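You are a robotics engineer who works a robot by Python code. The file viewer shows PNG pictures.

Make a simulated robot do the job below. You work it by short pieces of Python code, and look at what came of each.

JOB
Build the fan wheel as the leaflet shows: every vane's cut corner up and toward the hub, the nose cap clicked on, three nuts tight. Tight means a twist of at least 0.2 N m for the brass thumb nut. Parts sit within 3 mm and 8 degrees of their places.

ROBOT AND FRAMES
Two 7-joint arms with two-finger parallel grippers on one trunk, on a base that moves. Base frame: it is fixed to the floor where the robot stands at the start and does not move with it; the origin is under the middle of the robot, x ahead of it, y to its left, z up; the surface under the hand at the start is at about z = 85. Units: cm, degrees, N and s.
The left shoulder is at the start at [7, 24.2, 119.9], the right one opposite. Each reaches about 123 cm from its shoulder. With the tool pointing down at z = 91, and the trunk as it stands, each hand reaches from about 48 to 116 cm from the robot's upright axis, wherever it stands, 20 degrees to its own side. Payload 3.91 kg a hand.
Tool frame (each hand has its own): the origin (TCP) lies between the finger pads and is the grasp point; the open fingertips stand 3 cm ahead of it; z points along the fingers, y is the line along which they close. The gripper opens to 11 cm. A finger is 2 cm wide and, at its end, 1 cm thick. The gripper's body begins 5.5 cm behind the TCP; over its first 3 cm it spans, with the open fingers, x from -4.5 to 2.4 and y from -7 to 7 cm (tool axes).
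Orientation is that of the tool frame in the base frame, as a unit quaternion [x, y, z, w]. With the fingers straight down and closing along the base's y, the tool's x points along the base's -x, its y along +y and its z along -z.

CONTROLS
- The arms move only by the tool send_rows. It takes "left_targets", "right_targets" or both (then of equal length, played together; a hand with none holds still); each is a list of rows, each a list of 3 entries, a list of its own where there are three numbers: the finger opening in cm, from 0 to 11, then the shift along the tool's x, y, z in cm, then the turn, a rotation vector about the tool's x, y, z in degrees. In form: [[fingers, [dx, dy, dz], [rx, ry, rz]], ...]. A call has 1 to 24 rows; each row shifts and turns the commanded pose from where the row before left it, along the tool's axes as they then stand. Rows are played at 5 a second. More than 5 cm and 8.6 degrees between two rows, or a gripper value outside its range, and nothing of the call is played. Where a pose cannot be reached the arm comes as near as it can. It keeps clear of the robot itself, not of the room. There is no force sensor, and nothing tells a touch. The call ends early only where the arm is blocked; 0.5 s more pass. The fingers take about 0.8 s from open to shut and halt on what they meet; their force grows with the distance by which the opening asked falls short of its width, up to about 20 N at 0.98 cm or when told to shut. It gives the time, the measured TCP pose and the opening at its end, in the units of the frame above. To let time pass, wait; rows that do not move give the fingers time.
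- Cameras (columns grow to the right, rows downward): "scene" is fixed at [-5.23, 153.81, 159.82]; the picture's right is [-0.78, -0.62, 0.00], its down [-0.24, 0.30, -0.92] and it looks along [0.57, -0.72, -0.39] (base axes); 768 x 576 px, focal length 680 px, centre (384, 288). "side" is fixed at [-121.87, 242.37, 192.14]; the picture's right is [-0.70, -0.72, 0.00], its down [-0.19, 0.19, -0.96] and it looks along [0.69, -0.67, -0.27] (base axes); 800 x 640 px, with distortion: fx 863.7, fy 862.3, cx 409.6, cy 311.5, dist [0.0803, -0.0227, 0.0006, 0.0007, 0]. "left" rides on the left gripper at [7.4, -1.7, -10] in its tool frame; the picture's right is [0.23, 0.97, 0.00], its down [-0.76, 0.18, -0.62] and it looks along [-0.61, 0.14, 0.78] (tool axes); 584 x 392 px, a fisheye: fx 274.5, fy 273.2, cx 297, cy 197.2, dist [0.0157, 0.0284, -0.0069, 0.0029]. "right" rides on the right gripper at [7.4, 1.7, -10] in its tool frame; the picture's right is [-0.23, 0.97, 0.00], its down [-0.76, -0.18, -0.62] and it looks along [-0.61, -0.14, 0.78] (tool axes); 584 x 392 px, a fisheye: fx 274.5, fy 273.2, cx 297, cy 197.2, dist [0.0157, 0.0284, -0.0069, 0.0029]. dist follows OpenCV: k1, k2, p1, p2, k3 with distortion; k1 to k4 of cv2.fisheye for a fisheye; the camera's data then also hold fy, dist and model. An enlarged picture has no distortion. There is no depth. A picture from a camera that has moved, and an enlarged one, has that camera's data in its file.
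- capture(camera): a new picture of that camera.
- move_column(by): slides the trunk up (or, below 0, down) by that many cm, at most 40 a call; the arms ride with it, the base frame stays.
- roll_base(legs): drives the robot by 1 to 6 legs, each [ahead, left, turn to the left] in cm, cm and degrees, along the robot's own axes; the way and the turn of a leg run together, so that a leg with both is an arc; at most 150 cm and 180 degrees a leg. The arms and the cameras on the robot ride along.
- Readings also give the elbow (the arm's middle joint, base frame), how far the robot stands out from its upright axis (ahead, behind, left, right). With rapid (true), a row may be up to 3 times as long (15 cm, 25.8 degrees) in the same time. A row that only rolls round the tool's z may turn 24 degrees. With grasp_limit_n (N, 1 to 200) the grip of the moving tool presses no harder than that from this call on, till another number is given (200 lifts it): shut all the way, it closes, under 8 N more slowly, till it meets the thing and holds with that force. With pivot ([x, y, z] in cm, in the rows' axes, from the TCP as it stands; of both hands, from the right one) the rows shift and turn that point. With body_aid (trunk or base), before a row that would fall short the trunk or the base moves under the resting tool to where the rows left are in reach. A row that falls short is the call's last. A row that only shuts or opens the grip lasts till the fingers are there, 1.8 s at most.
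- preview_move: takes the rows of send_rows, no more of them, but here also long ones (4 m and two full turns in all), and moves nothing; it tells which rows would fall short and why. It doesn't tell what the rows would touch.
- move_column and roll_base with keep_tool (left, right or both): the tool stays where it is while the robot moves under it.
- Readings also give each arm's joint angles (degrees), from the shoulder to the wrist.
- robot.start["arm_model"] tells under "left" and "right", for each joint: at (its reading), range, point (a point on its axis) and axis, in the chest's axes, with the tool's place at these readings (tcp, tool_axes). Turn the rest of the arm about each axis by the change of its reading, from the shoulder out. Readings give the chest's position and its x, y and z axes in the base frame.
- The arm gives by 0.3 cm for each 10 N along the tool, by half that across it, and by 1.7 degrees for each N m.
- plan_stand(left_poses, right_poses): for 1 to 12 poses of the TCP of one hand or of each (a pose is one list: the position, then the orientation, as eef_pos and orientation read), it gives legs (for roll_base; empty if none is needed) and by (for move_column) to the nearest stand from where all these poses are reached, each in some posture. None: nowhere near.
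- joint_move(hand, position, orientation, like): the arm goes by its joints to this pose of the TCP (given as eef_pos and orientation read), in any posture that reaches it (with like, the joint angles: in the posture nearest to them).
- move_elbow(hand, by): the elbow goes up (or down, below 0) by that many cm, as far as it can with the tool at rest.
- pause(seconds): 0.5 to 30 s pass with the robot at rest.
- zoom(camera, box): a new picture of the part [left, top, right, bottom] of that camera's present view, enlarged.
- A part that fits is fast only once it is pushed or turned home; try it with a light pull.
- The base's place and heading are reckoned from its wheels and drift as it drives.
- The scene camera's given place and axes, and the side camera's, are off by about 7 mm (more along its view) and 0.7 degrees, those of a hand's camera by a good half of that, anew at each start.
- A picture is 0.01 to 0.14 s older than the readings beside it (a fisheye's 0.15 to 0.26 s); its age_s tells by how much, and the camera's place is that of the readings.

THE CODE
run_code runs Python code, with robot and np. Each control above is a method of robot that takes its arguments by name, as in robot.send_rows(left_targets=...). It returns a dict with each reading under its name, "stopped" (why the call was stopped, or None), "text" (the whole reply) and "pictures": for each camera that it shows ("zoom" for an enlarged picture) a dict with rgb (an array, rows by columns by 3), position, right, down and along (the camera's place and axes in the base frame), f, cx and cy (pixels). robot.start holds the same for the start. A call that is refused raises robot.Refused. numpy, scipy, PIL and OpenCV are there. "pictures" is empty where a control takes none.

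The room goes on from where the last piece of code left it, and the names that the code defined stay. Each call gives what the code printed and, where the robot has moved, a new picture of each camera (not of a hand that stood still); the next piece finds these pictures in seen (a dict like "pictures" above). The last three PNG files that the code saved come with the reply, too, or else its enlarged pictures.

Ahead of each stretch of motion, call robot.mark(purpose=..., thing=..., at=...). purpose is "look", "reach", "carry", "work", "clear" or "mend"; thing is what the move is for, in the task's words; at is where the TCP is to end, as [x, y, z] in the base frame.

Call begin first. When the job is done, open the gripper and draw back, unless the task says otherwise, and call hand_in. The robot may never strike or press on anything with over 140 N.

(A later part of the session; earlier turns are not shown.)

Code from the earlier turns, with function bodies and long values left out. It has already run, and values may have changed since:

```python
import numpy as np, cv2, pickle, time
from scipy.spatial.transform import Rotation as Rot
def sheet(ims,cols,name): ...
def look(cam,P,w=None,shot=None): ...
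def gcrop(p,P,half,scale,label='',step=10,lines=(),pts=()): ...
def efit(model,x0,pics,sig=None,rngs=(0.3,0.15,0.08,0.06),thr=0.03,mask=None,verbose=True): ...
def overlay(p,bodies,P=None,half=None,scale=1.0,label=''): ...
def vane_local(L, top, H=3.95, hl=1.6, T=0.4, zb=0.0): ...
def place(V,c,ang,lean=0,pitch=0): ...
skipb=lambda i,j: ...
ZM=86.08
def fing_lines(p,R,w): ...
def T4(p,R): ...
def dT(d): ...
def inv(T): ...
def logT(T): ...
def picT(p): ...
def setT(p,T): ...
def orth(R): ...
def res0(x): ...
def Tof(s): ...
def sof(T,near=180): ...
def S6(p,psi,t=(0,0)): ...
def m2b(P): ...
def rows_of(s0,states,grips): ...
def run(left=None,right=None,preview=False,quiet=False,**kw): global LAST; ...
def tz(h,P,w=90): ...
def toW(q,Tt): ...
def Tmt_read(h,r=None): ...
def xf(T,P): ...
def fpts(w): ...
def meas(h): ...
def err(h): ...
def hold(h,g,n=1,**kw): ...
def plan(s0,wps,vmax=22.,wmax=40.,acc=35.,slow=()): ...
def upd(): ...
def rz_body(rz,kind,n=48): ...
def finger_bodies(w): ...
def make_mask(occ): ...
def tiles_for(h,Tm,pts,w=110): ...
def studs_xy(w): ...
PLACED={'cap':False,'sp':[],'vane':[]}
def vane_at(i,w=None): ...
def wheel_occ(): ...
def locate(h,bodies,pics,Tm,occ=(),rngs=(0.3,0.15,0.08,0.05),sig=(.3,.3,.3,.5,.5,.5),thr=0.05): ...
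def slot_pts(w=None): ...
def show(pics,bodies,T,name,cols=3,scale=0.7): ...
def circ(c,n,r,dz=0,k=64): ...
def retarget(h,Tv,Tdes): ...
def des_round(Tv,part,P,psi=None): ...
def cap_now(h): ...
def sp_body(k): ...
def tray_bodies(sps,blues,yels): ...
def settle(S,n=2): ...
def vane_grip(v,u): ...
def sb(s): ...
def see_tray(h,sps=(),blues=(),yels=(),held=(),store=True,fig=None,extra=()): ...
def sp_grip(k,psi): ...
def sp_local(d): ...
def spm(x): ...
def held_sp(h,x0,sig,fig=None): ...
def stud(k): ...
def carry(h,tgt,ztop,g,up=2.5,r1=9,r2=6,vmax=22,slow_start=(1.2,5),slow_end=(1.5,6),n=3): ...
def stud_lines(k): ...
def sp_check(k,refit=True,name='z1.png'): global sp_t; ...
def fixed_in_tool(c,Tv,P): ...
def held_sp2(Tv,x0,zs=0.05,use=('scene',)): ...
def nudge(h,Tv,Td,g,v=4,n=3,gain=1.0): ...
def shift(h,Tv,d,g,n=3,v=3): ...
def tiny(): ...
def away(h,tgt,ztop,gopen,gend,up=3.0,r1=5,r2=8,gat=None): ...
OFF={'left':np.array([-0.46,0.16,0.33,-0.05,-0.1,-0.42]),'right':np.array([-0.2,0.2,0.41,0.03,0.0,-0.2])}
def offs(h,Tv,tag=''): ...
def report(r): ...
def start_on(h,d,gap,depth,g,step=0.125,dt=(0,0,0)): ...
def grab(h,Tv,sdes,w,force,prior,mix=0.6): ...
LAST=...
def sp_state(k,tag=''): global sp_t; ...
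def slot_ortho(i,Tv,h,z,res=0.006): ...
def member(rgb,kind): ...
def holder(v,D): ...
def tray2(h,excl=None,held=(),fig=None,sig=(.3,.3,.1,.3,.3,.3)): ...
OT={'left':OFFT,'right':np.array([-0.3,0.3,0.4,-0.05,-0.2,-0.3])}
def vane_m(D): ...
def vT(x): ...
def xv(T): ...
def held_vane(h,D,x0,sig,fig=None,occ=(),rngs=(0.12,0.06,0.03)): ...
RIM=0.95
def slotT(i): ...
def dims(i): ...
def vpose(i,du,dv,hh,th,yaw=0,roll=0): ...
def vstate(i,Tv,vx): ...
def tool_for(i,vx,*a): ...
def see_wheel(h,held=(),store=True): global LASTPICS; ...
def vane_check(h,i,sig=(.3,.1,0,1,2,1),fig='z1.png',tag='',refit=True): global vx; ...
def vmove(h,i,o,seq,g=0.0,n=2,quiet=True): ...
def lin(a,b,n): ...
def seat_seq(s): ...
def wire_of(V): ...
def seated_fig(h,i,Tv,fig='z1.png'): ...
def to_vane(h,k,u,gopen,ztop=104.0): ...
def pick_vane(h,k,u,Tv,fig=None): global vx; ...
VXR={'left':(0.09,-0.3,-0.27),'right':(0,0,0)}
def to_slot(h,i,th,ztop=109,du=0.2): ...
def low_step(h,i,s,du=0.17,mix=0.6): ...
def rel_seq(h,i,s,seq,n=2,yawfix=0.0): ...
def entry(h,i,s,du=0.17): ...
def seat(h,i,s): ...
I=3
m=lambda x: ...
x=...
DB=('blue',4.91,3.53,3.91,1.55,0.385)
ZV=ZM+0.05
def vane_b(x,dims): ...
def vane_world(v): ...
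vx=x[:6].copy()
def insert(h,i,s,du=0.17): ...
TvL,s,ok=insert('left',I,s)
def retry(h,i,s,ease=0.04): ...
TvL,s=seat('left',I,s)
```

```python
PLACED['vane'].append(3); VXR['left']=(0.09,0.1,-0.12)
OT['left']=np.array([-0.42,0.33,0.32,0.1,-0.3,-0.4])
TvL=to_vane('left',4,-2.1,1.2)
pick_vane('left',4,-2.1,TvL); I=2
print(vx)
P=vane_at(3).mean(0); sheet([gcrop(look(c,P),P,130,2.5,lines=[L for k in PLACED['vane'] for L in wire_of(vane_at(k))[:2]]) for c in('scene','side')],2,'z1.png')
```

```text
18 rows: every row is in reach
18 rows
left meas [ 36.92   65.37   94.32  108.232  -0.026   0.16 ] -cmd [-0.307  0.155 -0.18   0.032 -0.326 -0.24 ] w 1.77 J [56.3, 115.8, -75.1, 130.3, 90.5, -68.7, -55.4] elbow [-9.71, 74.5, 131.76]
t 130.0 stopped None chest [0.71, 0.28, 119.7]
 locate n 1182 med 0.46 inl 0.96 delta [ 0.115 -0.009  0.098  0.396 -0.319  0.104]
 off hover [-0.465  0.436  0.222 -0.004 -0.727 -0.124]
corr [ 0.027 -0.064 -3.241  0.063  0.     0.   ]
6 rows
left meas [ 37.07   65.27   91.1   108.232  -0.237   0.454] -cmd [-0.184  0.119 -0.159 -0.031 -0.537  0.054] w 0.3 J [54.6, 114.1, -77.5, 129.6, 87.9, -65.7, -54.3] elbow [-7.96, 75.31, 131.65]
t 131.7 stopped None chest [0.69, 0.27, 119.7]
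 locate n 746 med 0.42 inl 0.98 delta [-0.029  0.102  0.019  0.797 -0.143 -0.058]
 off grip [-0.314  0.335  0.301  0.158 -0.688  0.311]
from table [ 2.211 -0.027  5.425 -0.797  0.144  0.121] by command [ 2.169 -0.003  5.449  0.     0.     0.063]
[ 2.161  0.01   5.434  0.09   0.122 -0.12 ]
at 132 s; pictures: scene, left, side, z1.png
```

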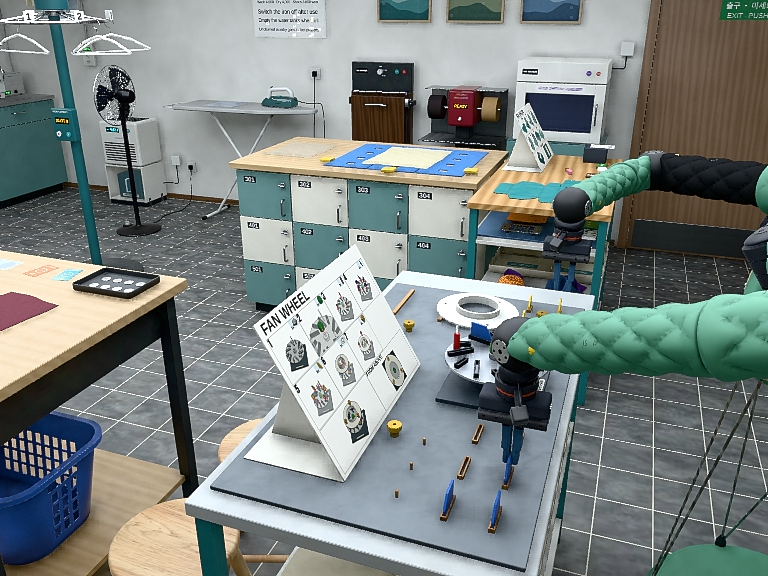

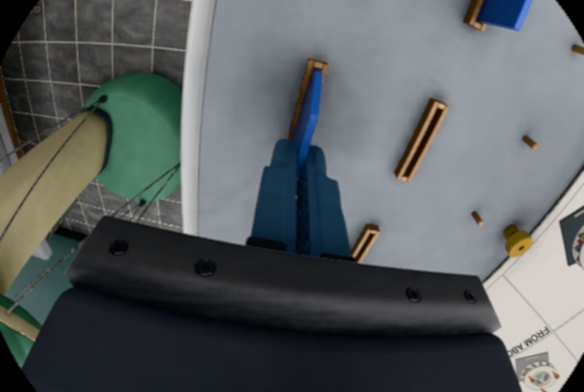

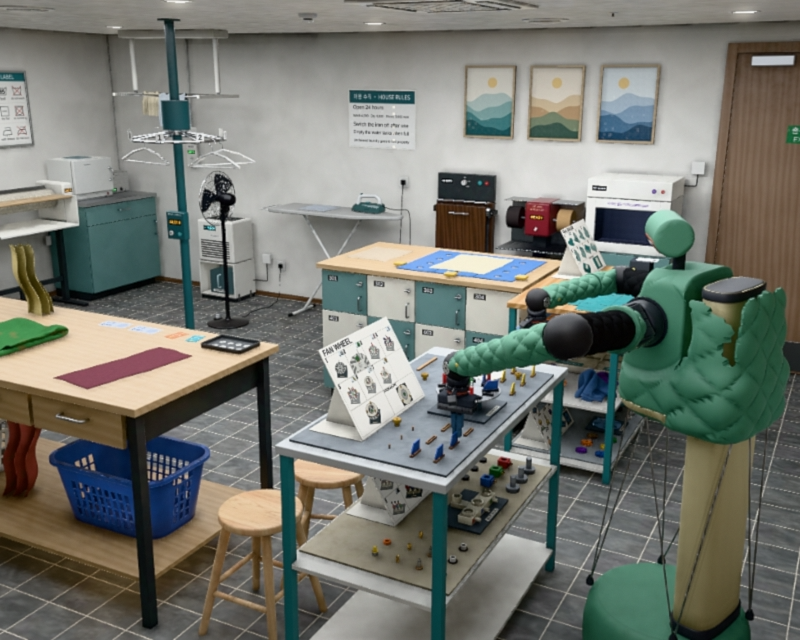

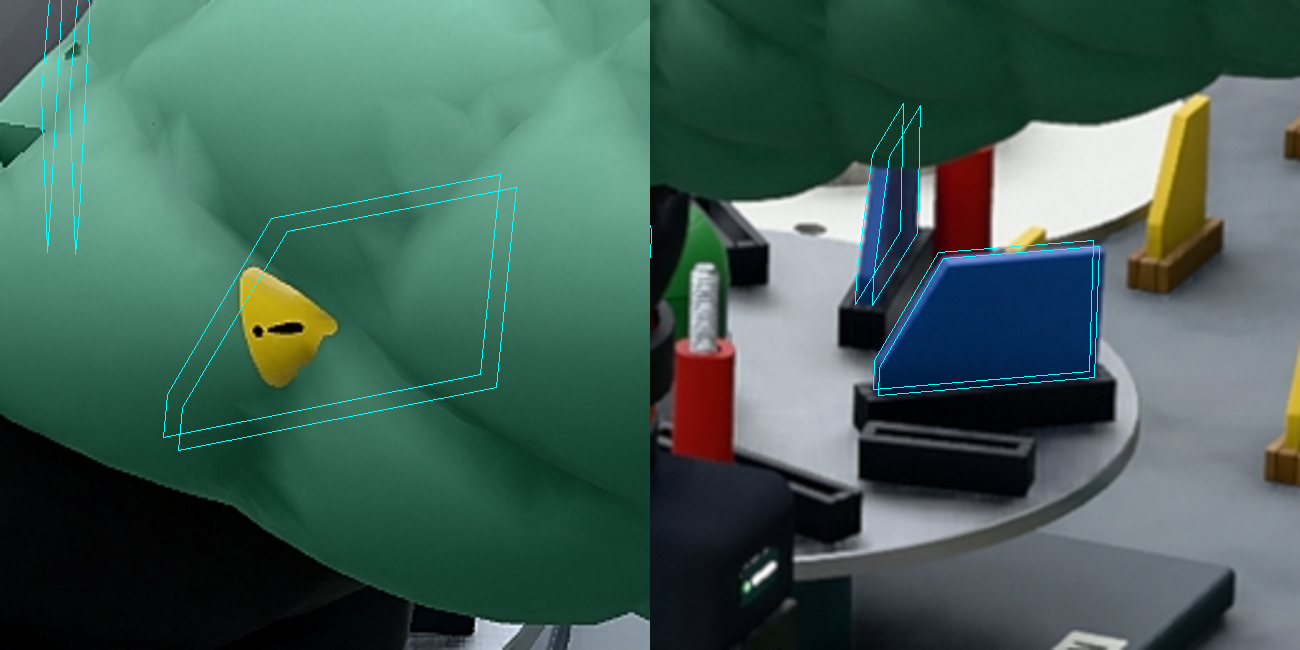

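```python
vx[2]=5.38
TvL,s=to_slot('left',I,4.0)
```

```text
28 rows: every row is in reach
28 rows
left meas [44.28  46.59  99.6   -1.032 -0.376 -3.551] -cmd [-0.284 -0.014  0.016 -0.058 -0.425 -0.095] w 0.29 J [55.8, 98.5, -59.2, 141.1, 88.1, -81.3, -136.8] elbow [3.83, 78.11, 123.93]
t 137.9 stopped None chest [0.89, 0.35, 119.47]
 locate n 1725 med 0.26 inl 0.99 delta [ 0.145  0.067  0.078 -0.459 -0.456 -0.006]
 off slot2 hover [-0.251  0.27   0.293 -0.06  -0.651  0.044]
n [177, 289, 22] med|r| 0.27 inl 0.91
 in hand [2.154 0.008 5.38  0.103 0.593 0.069]
 outer corner du,dv,h,pitch,yaw,roll [ 0.302 -0.1    1.382  4.016 -0.181 -0.433]  inner [ 0.289 -0.116  1.729]
at 138 s; pictures: scene, left, side, z1.png
```

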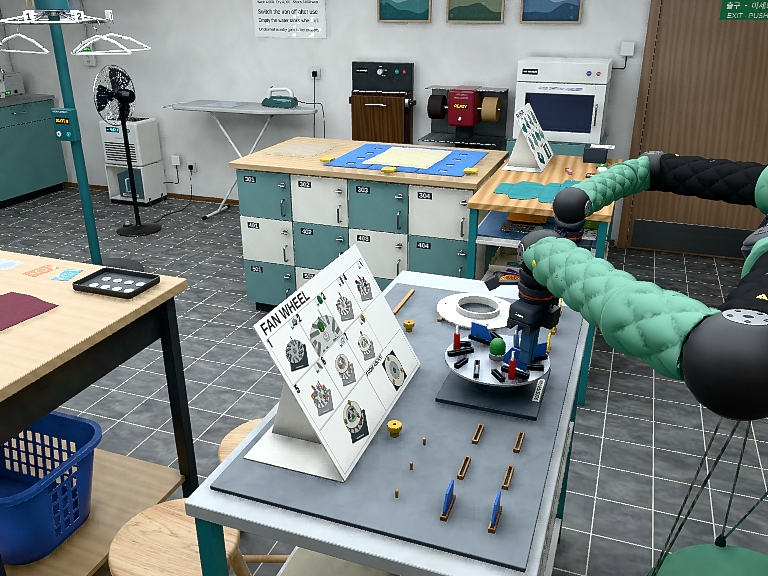

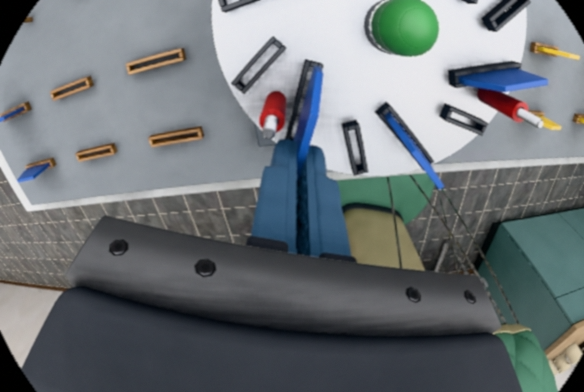

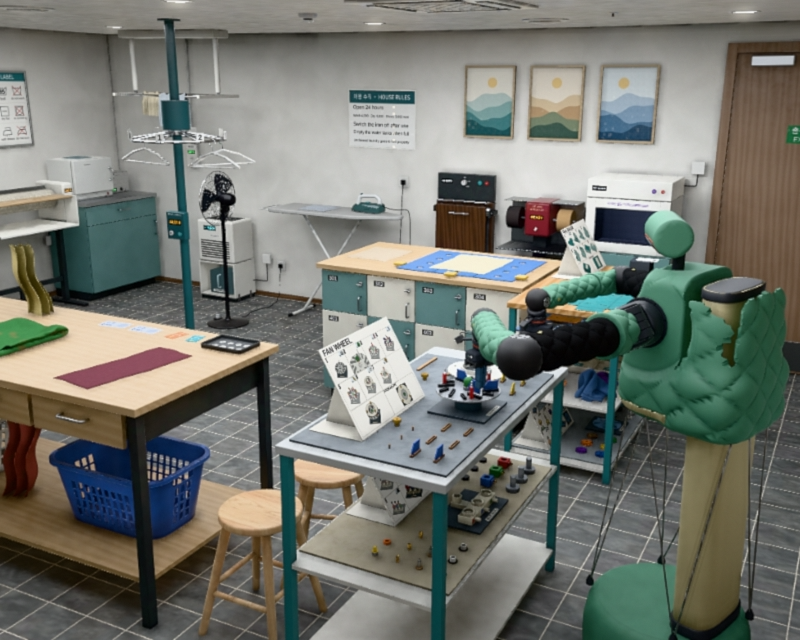

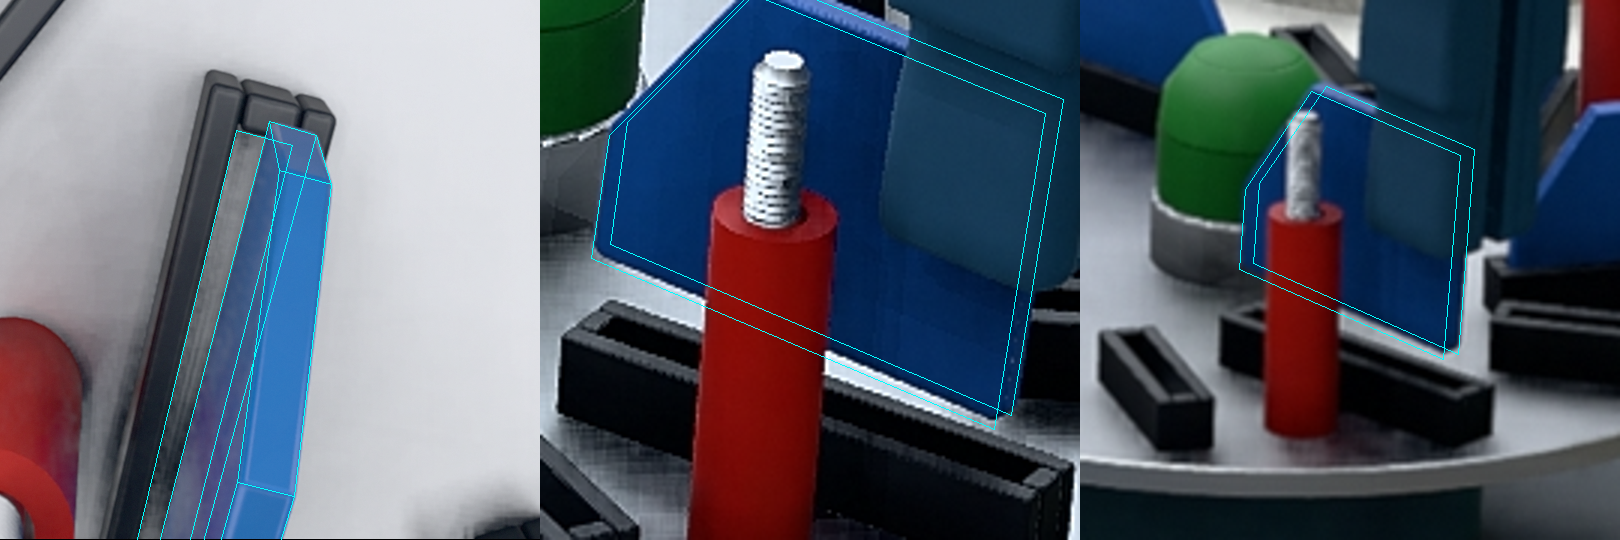

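```python
vx[2]=5.32; vx=held_vane('left',DB,vx,(.3,.1,0,1,2,1)); s,_=vstate(I,TvL,vx); print(vx,s)
def insert(h,i,s,du=0.17):
    Tv,s=low_step(h,i,s,du=du)
    if not(abs(s[1])<0.22 and s[2]>RIM-0.05 and s[0]>0.0): print('CHECK low'); return Tv,s,False
    Tv,s=entry(h,i,s,du=du)
    if s[2]>=RIM-0.13 and 0.04<abs(s[1])<0.2 and s[0]>0.03: Tv,s=retry(h,i,s)
    if not(s[2]<RIM-0.13 and abs(s[1])<0.08): print('CHECK entry'); return Tv,s,False
    Tv,s=seat(h,i,s)
    return Tv,s,abs(s[2])<0.2
TvL,s,ok=insert('left',I,s); print(ok); report(LAST)
```

```text
n [177, 289, 18] med|r| 0.31 inl 0.92
[2.163 0.002 5.32  0.043 0.452 0.075] [ 0.306 -0.094  1.449  3.875 -0.188 -0.493]
 locate n 1670 med 0.22 inl 1.00 delta [ 0.157 -0.061  0.094 -0.476 -0.361  0.184]
 off slot2 low [-0.236  0.399  0.377 -0.25  -0.67  -0.052]
 outer corner du,dv,h,pitch,yaw,roll [ 0.252  0.102  1.134  3.972 -0.171 -0.511]  inner [0.24  0.087 1.477]
 locate n 1534 med 0.22 inl 1.00 delta [ 0.018 -0.012  0.038 -0.47  -0.407  0.168]
 off slot2 in [-0.379  0.352  0.325 -0.234 -0.664 -0.006]
n [182, 280, 22] med|r| 0.38 inl 0.94
 in hand [ 2.179 -0.005  5.32   0.13   0.823  0.125]
 outer corner du,dv,h,pitch,yaw,roll [ 0.039 -0.03   0.653  4.296 -0.202 -0.416]  inner [ 0.025 -0.047  1.024]
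 locate n 1680 med 0.34 inl 0.99 delta [ 0.009  0.043  0.068 -0.143 -0.148  0.043]
 off slot2 seated [-0.392  0.297  0.373 -0.093 -0.341 -0.27 ]
 outer corner du,dv,h,pitch,yaw,roll [ 0.012 -0.026 -0.034  0.258  0.023 -0.103]  inner [ 0.012 -0.024 -0.012]
n [85, 142] med|r| 0.18 inl 0.96
 seated fit [ 0.066  0.001  0.042  0.145 -0.16   0.103]
True
left meas [44.43  46.66  98.2   -0.802 -0.111  0.459] -cmd [-0.338  0.053  0.175 -0.14  -0.227 -0.38 ] w 0.29 J [54.4, 96.5, -59.4, 139.6, 88.9, -84.2, -136.5] elbow [5.94, 78.43, 122.84]
t 143.2 stopped None chest [0.88, 0.33, 119.48]
at 143 s; pictures: scene, left, side, z1.png
```

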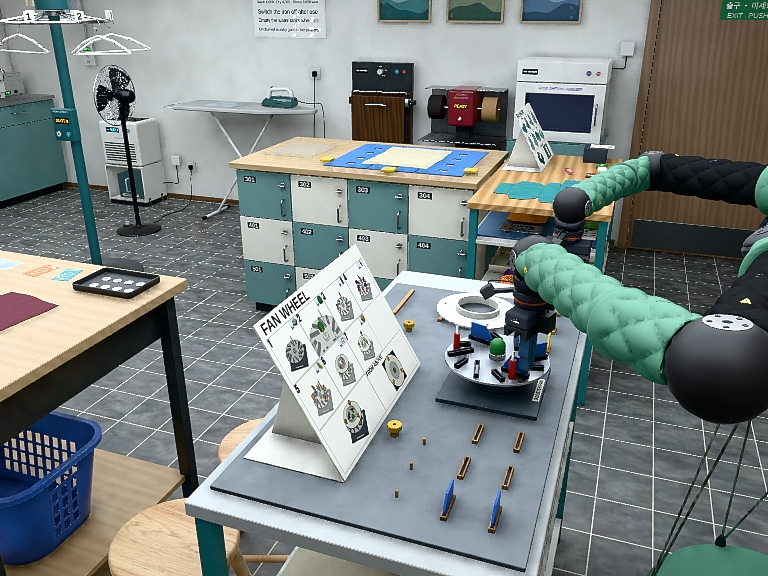

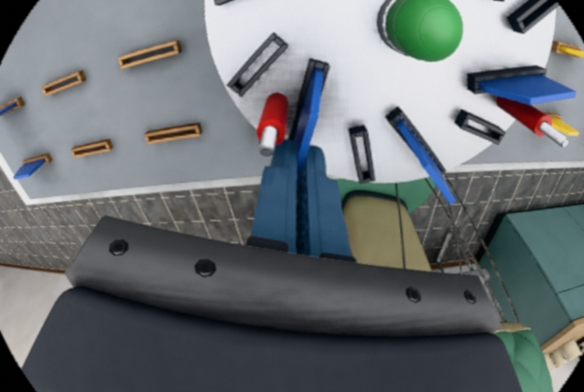

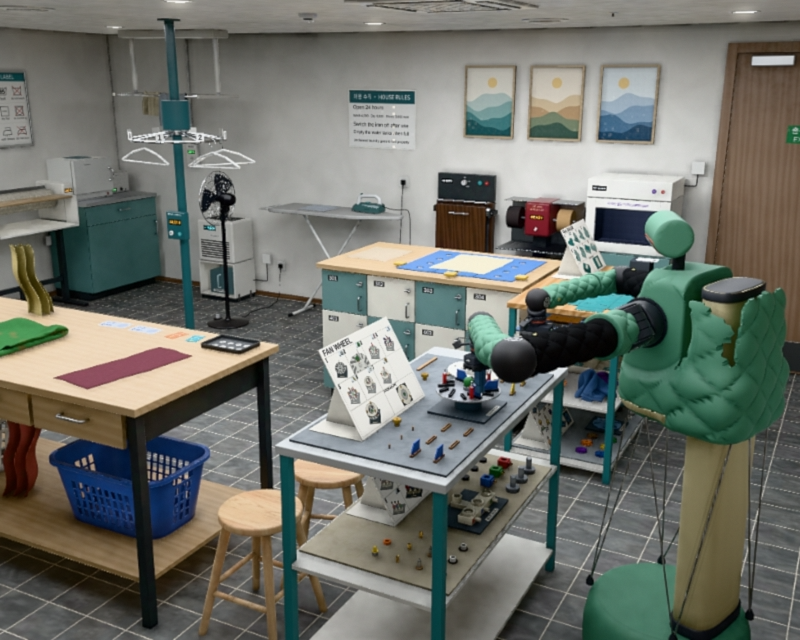

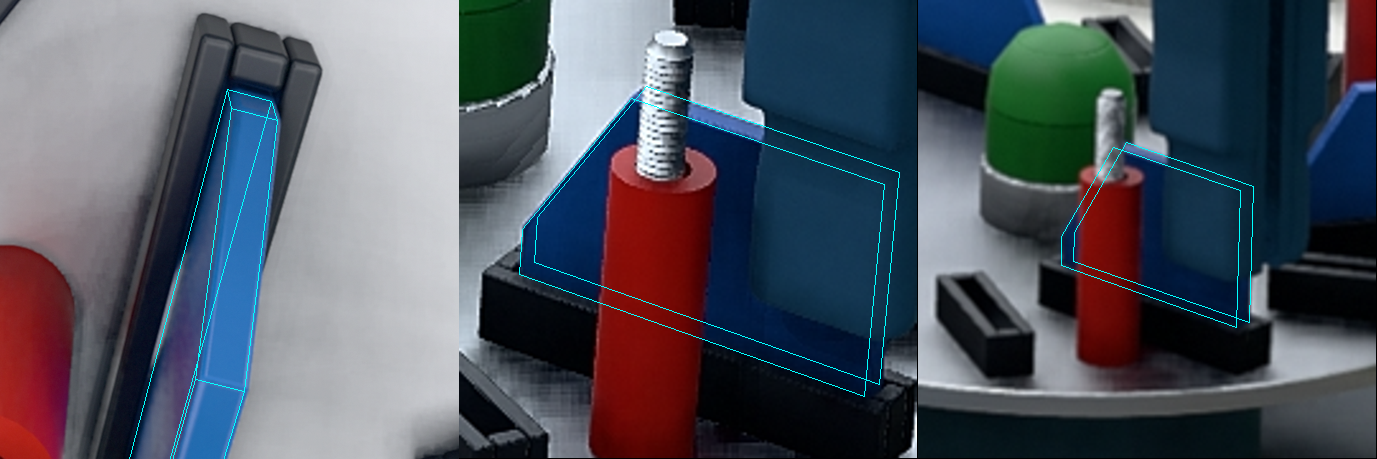

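```python
PLACED['vane'].append(2)
TvL=to_vane('left',0,-2.05,0.9)
pick_vane('left',0,-2.05,TvL); I=0
vx[2]-=0.07; print(vx)
assert vx[0]>1.8
OFF['left']=np.array([-0.39,0.32,0.42,0.0,-0.2,-0.4])
TvL,s=to_slot('left',I,4.0)
```

```text
25 rows: every row is in reach
25 rows
left meas [ 40.98   77.36   94.48  108.072   0.135   0.186] -cmd [-0.096 -0.158 -0.02  -0.128 -0.165 -0.214] w 1.81 J [55.6, 112.7, -73.8, 114.5, 94.9, -70.1, -69.0] elbow [-6.88, 75.86, 130.48]
t 149.3 stopped None chest [0.8, 0.44, 119.64]
 locate n 1480 med 0.44 inl 0.97 delta [-0.208  0.101  0.111 -0.09   0.275  0.179]
 off hover [-0.258  0.164  0.209 -0.079 -0.01  -0.399]
corr [-0.097  0.1   -3.233  0.107  0.     0.   ]
6 rows
left meas [ 40.92   77.67   91.38  108.072   0.135   0.186] -cmd [-0.059  0.052  0.113 -0.236 -0.165 -0.214] w 0.3 J [54.3, 111.7, -76.1, 114.0, 93.6, -66.8, -68.7] elbow [-5.98, 75.88, 130.42]
t 151.0 stopped None chest [0.81, 0.44, 119.64]
 locate n 714 med 0.41 inl 0.93 delta [-0.133  0.012  0.011 -0.455 -0.067  0.24 ]
 off grip [-0.367  0.207  0.309 -0.14  -0.221 -0.853]
from table [ 2.064  0.001  5.444  0.455  0.067 -0.133] by command [1.925 0.064 5.457 0.    0.    0.107]
[ 2.014  0.01   5.379  0.09   0.083 -0.12 ]
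30 rows: every row is in reach
30 rows
left meas [ 60.59   47.79   99.6   238.878  -3.457   2.393] -cmd [-0.195 -0.009 -0.011 -0.098 -0.343 -0.095] w 0.31 J [50.9, 78.0, -47.2, 119.7, 89.3, -96.9, 97.9] elbow [19.43, 76.31, 112.91]
t 157.4 stopped None chest [0.92, 0.42, 119.94]
 locate n 2005 med 0.32 inl 1.00 delta [ 0.043 -0.076 -0.025 -0.271  0.164  0.096]
 off slot0 hover [-0.346  0.245  0.37  -0.106 -0.201 -0.083]
n [175, 287, 16] med|r| 0.15 inl 0.95
 in hand [ 2.051 -0.005  5.379 -0.095 -1.026  0.179]
 outer corner du,dv,h,pitch,yaw,roll [ 0.29   0.08   1.551  3.056 -0.402 -0.429]  inner [0.283 0.045 1.814]
at 157 s; pictures: scene, left, side, z1.png
```

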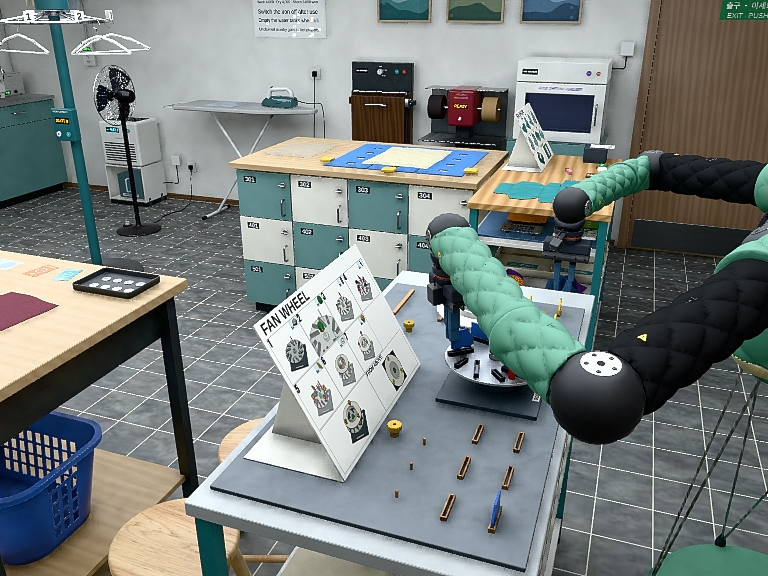

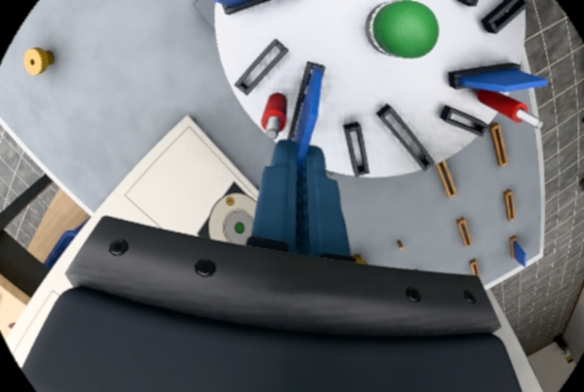

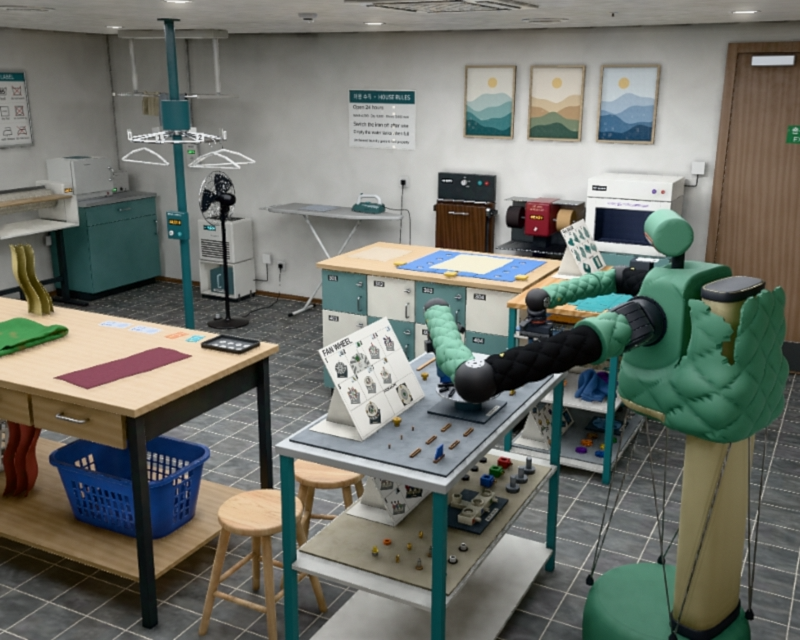

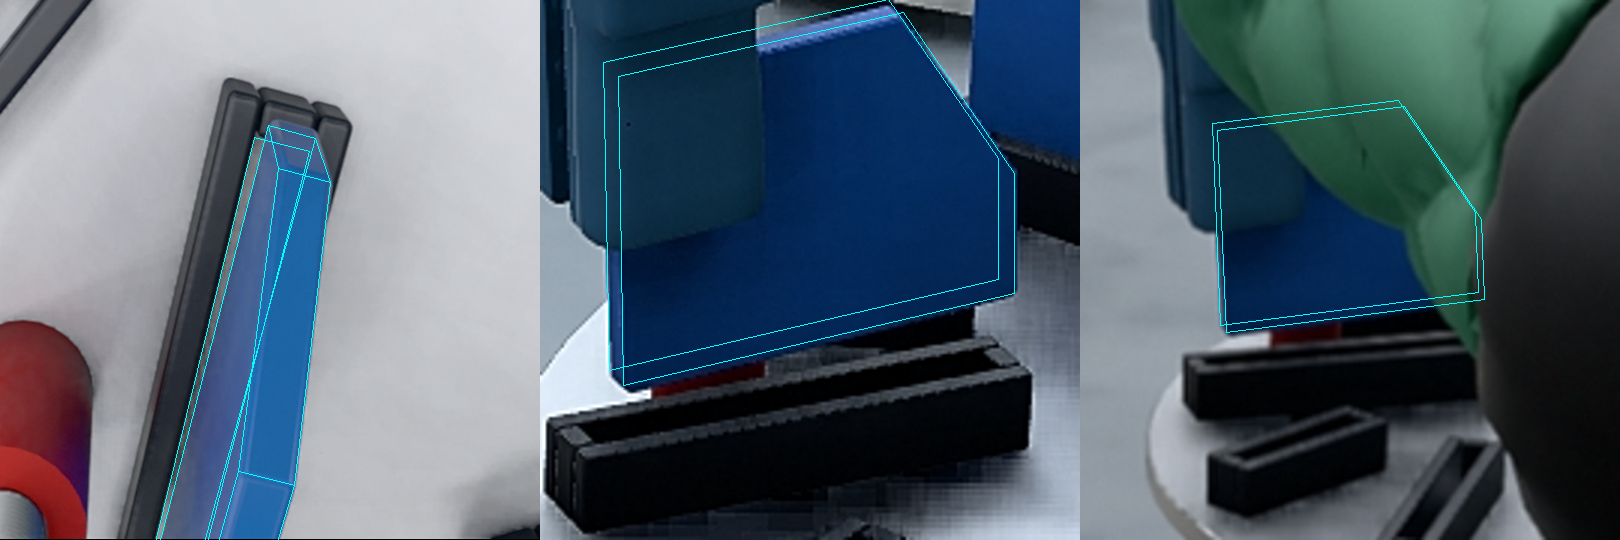

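```python
def refit2(h,i,Tv,cams=('scene',),fig=None):
    global vx
    D=dims(i); T=vT(vx); pp=[tz(h,xf(T,P),64) for P in([D[1]/2-0.3,0,0.6],[D[1]/2-1.4,0,3])]+[fixed_in_tool(c,Tv,xf(Tv@T,[0,0,1.5])) for c in cams]
    x0=vx.copy(); x0[3:]=VXR[h]
    vx=efit(vane_m(D),x0,pp,sig=[.3,.1,.3,.5,2,.5],rngs=(0.2,0.1,0.06,0.04),mask=make_mask(finger_bodies(LAST[h+'_grip_width'])),thr=0.02)
    s,_=vstate(i,Tv,vx); print(' refit',vx,s)
    if fig: sheet([overlay(pp[0],vane_m(D)(vx),scale=0.8),overlay(pp[2],vane_m(D)(vx),xf(T,[0,0,2]),117,2)],2,fig)
    return s
vx[2]=5.46; s=refit2('left',I,TvL,fig='z2.png')
assert abs(vx[4])<1.0 and 5.35<vx[2]<5.6
TvL,s,ok=insert('left',I,s); print(ok); report(LAST)
```

```text
n [170, 292, 67] med|r| 0.21 inl 0.95
 refit [ 2.057  0.003  5.456 -0.025 -0.55   0.121] [ 0.303  0.069  1.454  3.531 -0.341 -0.363]
 locate n 1741 med 0.28 inl 1.00 delta [ 0.076 -0.015  0.014 -0.313  0.241 -0.05 ]
 off slot0 low [-0.416  0.246  0.41   0.04  -0.248 -0.007]
 outer corner du,dv,h,pitch,yaw,roll [ 0.229 -0.035  1.11   3.608  0.157 -0.439]  inner [ 0.22  -0.022  1.422]
 locate n 1719 med 0.26 inl 1.00 delta [ 0.068 -0.08  -0.007 -0.419  0.224 -0.044]
 off slot0 in [-0.356  0.221  0.436  0.03  -0.179  0.075]
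n [182, 291, 25] med|r| 0.36 inl 0.86
 in hand [ 2.101  0.001  5.456 -0.     0.038  0.15 ]
 outer corner du,dv,h,pitch,yaw,roll [ 0.205  0.048  0.724  4.18   0.126 -0.517]  inner [0.192 0.059 1.084]
 locate n 1756 med 0.33 inl 0.99 delta [ 0.041 -0.091 -0.018 -0.092  0.302 -0.021]
 off slot0 seated [-0.332  0.238  0.49   0.021 -0.412 -0.167]
 outer corner du,dv,h,pitch,yaw,roll [-0.02   0.043 -0.027  0.077  0.036 -0.181]  inner [-0.02   0.046 -0.02 ]
n [83, 142] med|r| 0.25 inl 0.96
 seated fit [ 0.037  0.072  0.018  0.146 -0.451  0.014]
True
left meas [ 60.47   47.84   98.27  239.333  -0.113   0.199] -cmd [-0.255  0.026  0.25   0.07  -0.585 -0.143] w 0.31 J [49.9, 78.1, -48.0, 121.2, 84.5, -95.8, 99.1] elbow [19.17, 76.61, 112.96]
t 162.7 stopped None chest [0.87, 0.38, 119.95]
at 163 s; pictures: scene, left, side, z2.png, z1.png
```

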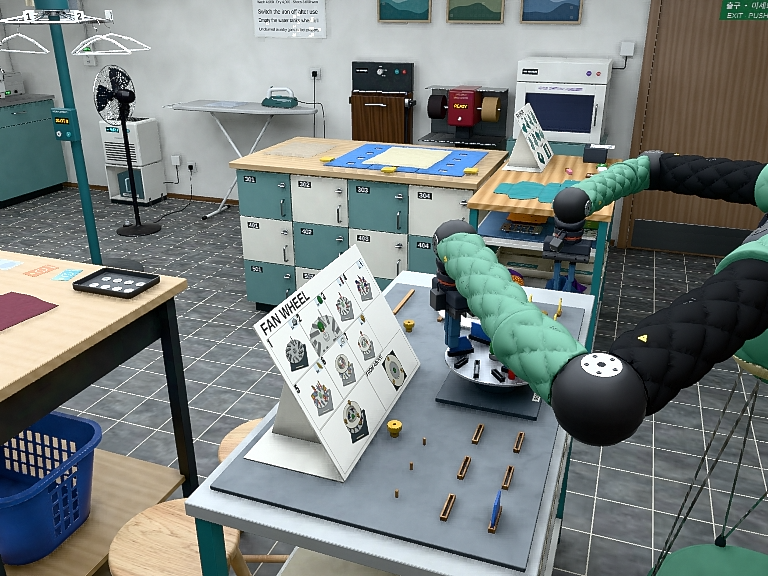

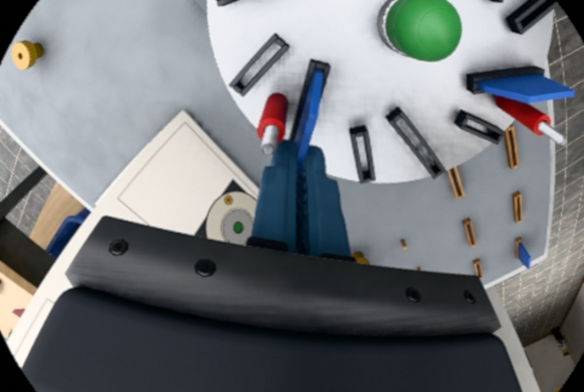

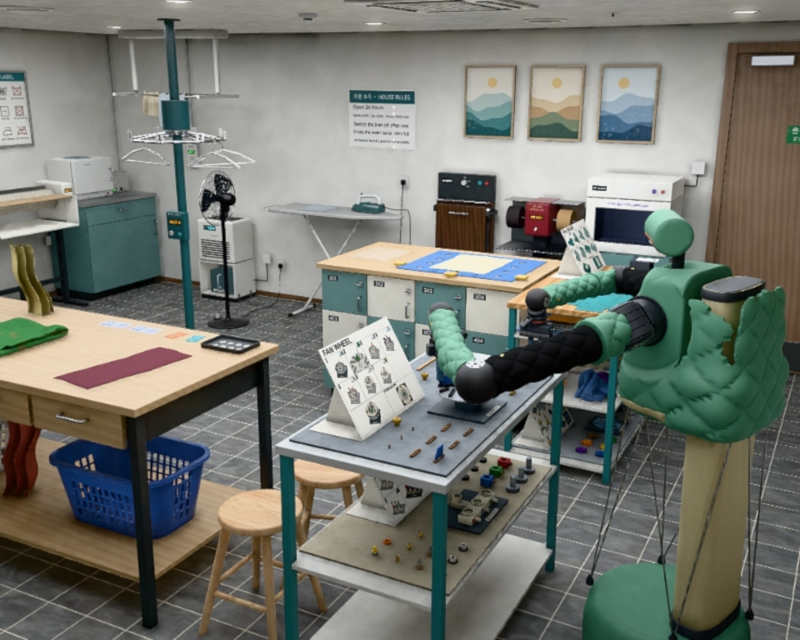

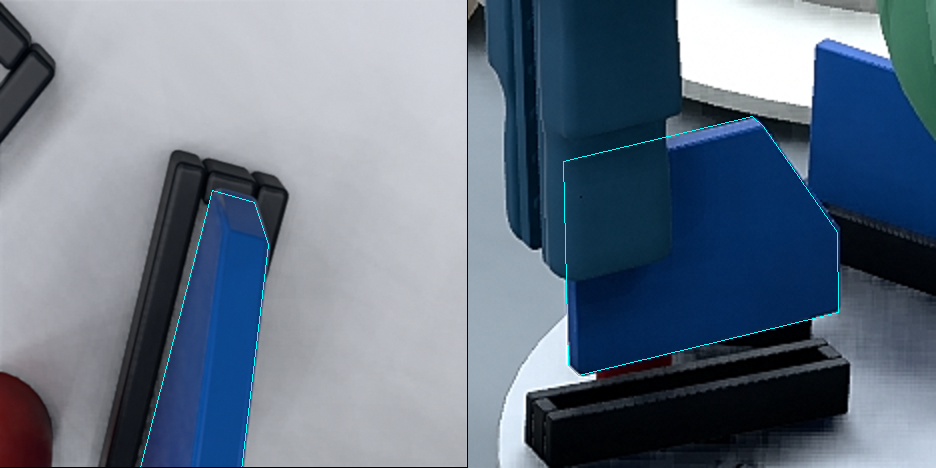

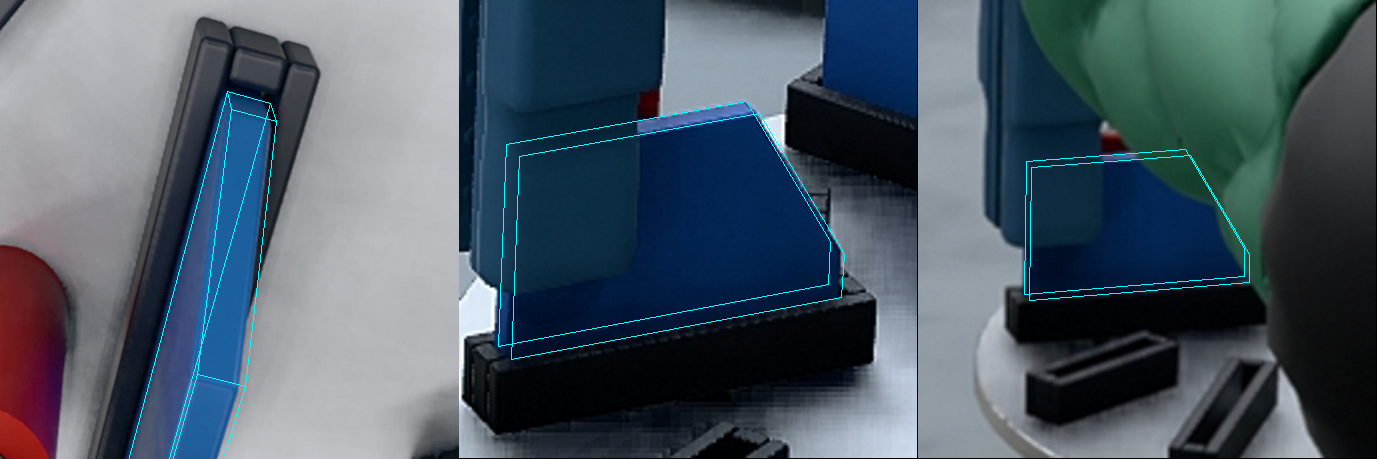

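```python
PLACED['vane'].append(0)
OT['left']=np.array([-0.38,0.25,0.29,0.05,-0.3,-0.4])
TvL=to_vane('left',3,-0.6,0.9)
pick_vane('left',3,-0.6,TvL); I=1
vx[2]-=0.03; print(vx)
TvL,s=to_slot('left',I,4.0)
```

```text
27 rows: every row is in reach
27 rows
left meas [ 33.29   76.75   94.4   108.232  -0.211   0.294] -cmd [-0.165  0.062 -0.13  -0.018 -0.511 -0.106] w 1.81 J [55.6, 120.7, -78.4, 120.1, 96.0, -65.6, -71.9] elbow [-12.56, 72.61, 134.18]
t 168.9 stopped None chest [0.59, 0.38, 119.74]
 locate n 621 med 0.48 inl 0.96 delta [ 0.186  0.149  0.086  0.411 -0.975  0.201]
 off hover [-0.296  0.473  0.204 -0.151 -1.354 -0.314]
corr [-0.05  -0.134 -3.248  0.121  0.     0.   ]
6 rows
left meas [ 33.35   76.72   91.17  108.139   0.      0.   ] -cmd [-0.055  0.166 -0.112 -0.232 -0.3   -0.4  ] w 0.32 J [55.8, 119.2, -82.0, 119.8, 93.2, -62.4, -70.8] elbow [-11.78, 73.27, 133.34]
t 170.8 stopped None chest [0.67, 0.41, 119.82]
 locate n 528 med 0.45 inl 0.99 delta [ 0.236  0.126 -0.031  0.455 -0.586  0.339]
 off grip [-0.335  0.514  0.321 -0.289 -0.999 -0.151]
from table [ 0.531  0.006  5.468 -0.454  0.586 -0.218] by command [ 0.711  0.091  5.442  0.    -0.     0.121]
[ 0.481  0.01   5.427  0.09   0.343 -0.12 ]
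38 rows: every row is in reach
38 rows
left meas [ 52.99   50.45  100.01  298.918  -3.29   -1.518] -cmd [-0.162 -0.047  0.242 -0.058 -0.252 -0.218] w 0.32 J [28.5, 92.3, -30.1, 128.3, 92.0, -84.2, 155.9] elbow [9.8, 78.23, 121.82]
t 179.0 stopped None chest [0.9, 0.47, 119.77]
 locate n 1710 med 0.23 inl 1.00 delta [ 0.173 -0.09   0.042 -0.391 -0.254  0.077]
 off slot1 hover [-0.226  0.21   0.436 -0.089 -0.167  0.066]
n [184, 161, 0] med|r| 0.18 inl 0.98
 in hand [0.554 0.006 5.427 0.25  0.7   0.057]
 outer corner du,dv,h,pitch,yaw,roll [ 0.425  0.067  1.562  4.104 -0.251 -0.215]  inner [0.412 0.045 1.916]
at 179 s; pictures: scene, left, side, z1.png
```

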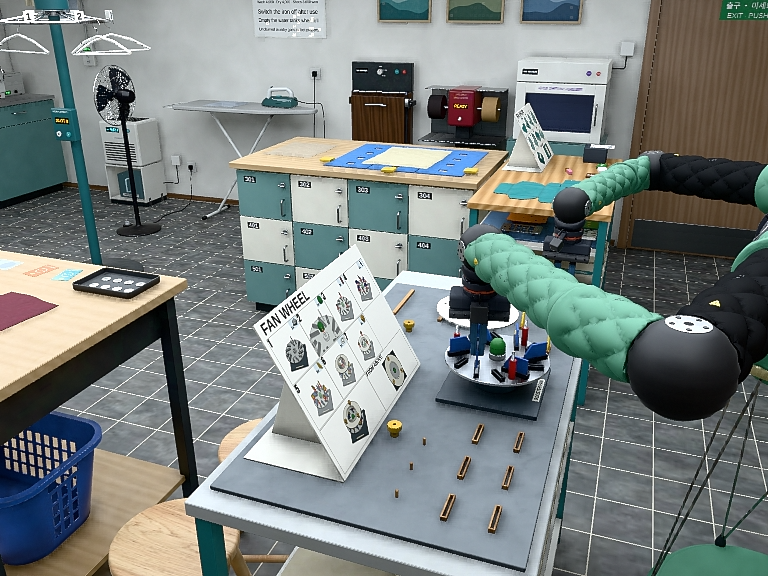

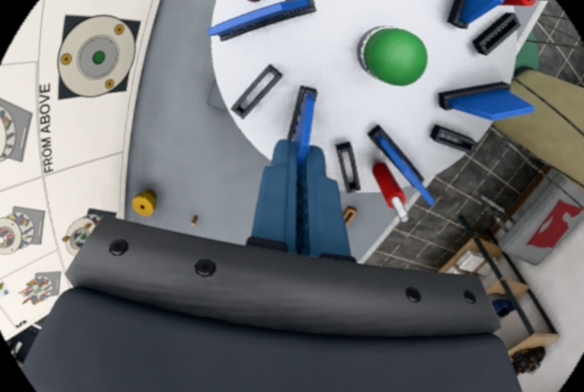

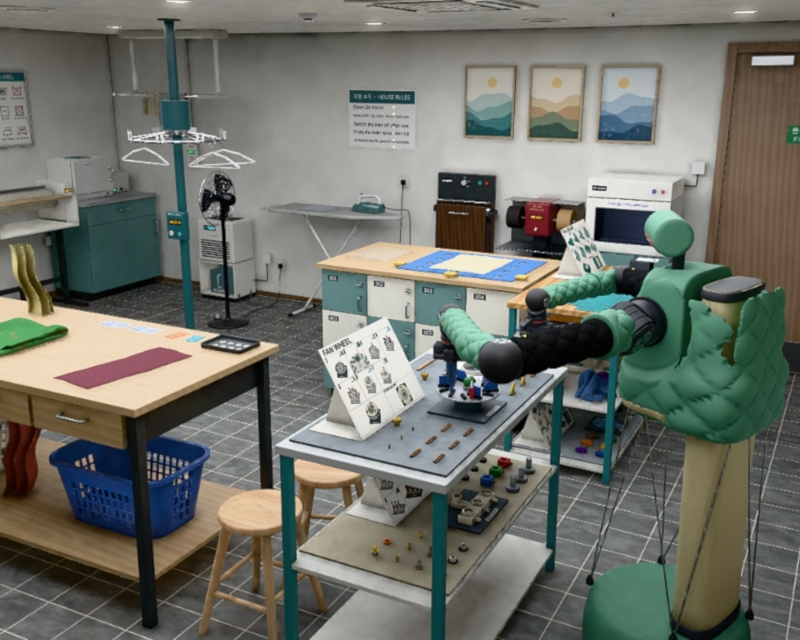

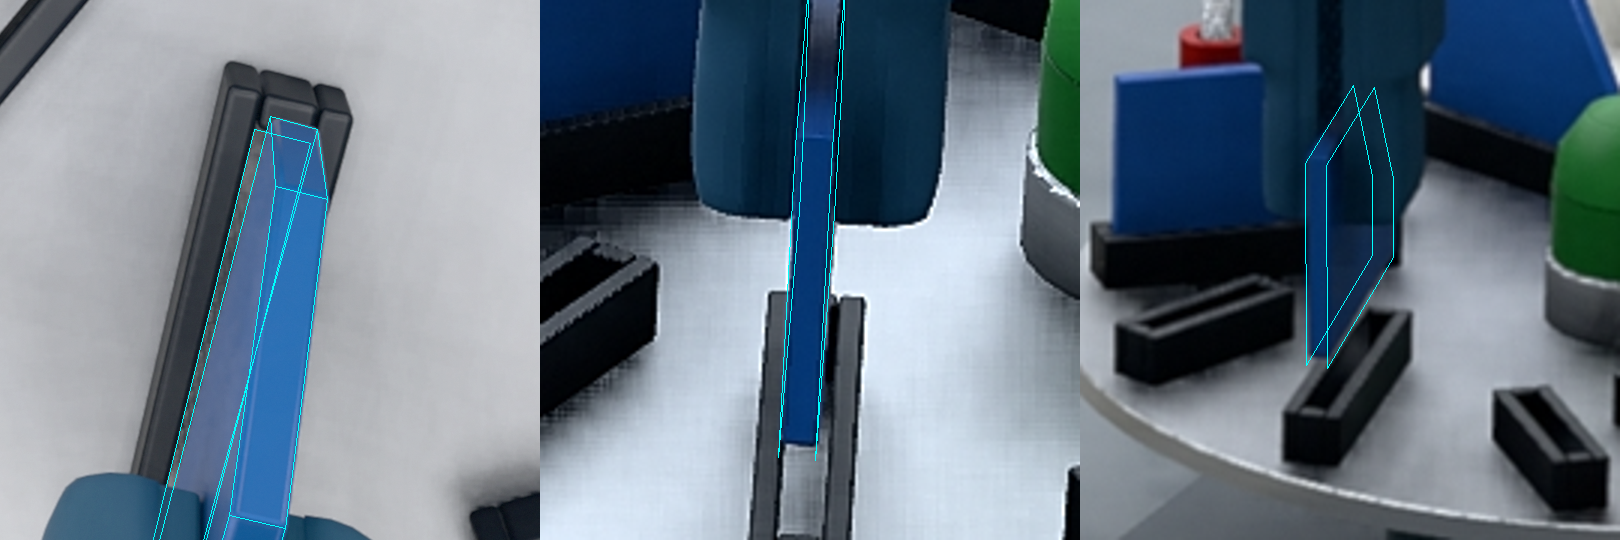

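```python
vx[2]=5.32; vx[0]+=0.03; s=refit2('left',I,TvL,cams=('scene','side'),fig='z2.png')
assert abs(vx[4])<1.3 and 5.2<vx[2]<5.45
TvL,s,ok=insert('left',I,s); print(ok); report(LAST)
```

```text
n [187, 161, 41, 25] med|r| 0.23 inl 0.96
 refit [ 0.591 -0.008  5.284  0.148  0.414 -0.006] [ 0.453  0.08   1.72   3.817 -0.189 -0.322]
 locate n 1772 med 0.25 inl 0.98 delta [ 0.11  -0.104  0.007 -0.313 -0.197  0.291]
 off slot1 low [-0.245  0.275  0.396 -0.301 -0.179 -0.03 ]
 outer corner du,dv,h,pitch,yaw,roll [ 0.18   0.064  1.042  3.874 -0.203 -0.243]  inner [0.169 0.047 1.376]
 locate n 1740 med 0.25 inl 0.99 delta [ 0.087 -0.084 -0.02  -0.351 -0.205  0.29 ]
 off slot1 in [-0.275  0.287  0.487 -0.301 -0.192  0.007]
n [183, 160, 0] med|r| 0.32 inl 0.95
 in hand [ 0.624 -0.027  5.284  0.394  0.781  0.076]
 outer corner du,dv,h,pitch,yaw,roll [ 0.179  0.009  0.797  4.234 -0.284 -0.029]  inner [ 0.165 -0.015  1.163]
 locate n 1834 med 0.35 inl 0.99 delta [ 0.074 -0.077 -0.051 -0.327  0.148  0.027]
 off slot1 seated [-0.286  0.293  0.589 -0.026 -0.489 -0.187]
 outer corner du,dv,h,pitch,yaw,roll [ 0.022 -0.013  0.011  0.352  0.134 -0.022]  inner [ 0.022 -0.002  0.041]
n [85, 74] med|r| 0.18 inl 0.94
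 seated fit [ 0.059 -0.001 -0.016  0.009  0.049 -0.001]
True
left meas [ 52.81   50.48   98.19  299.33   -0.024   0.412] -cmd [-0.256  0.025  0.386 -0.003 -0.684 -0.348] w 0.32 J [27.8, 89.6, -30.3, 128.2, 88.0, -88.4, 157.7] elbow [10.68, 78.14, 119.39]
t 184.3 stopped None chest [0.8, 0.37, 119.79]
at 184 s; pictures: scene, left, side, z2.png, z1.png
```

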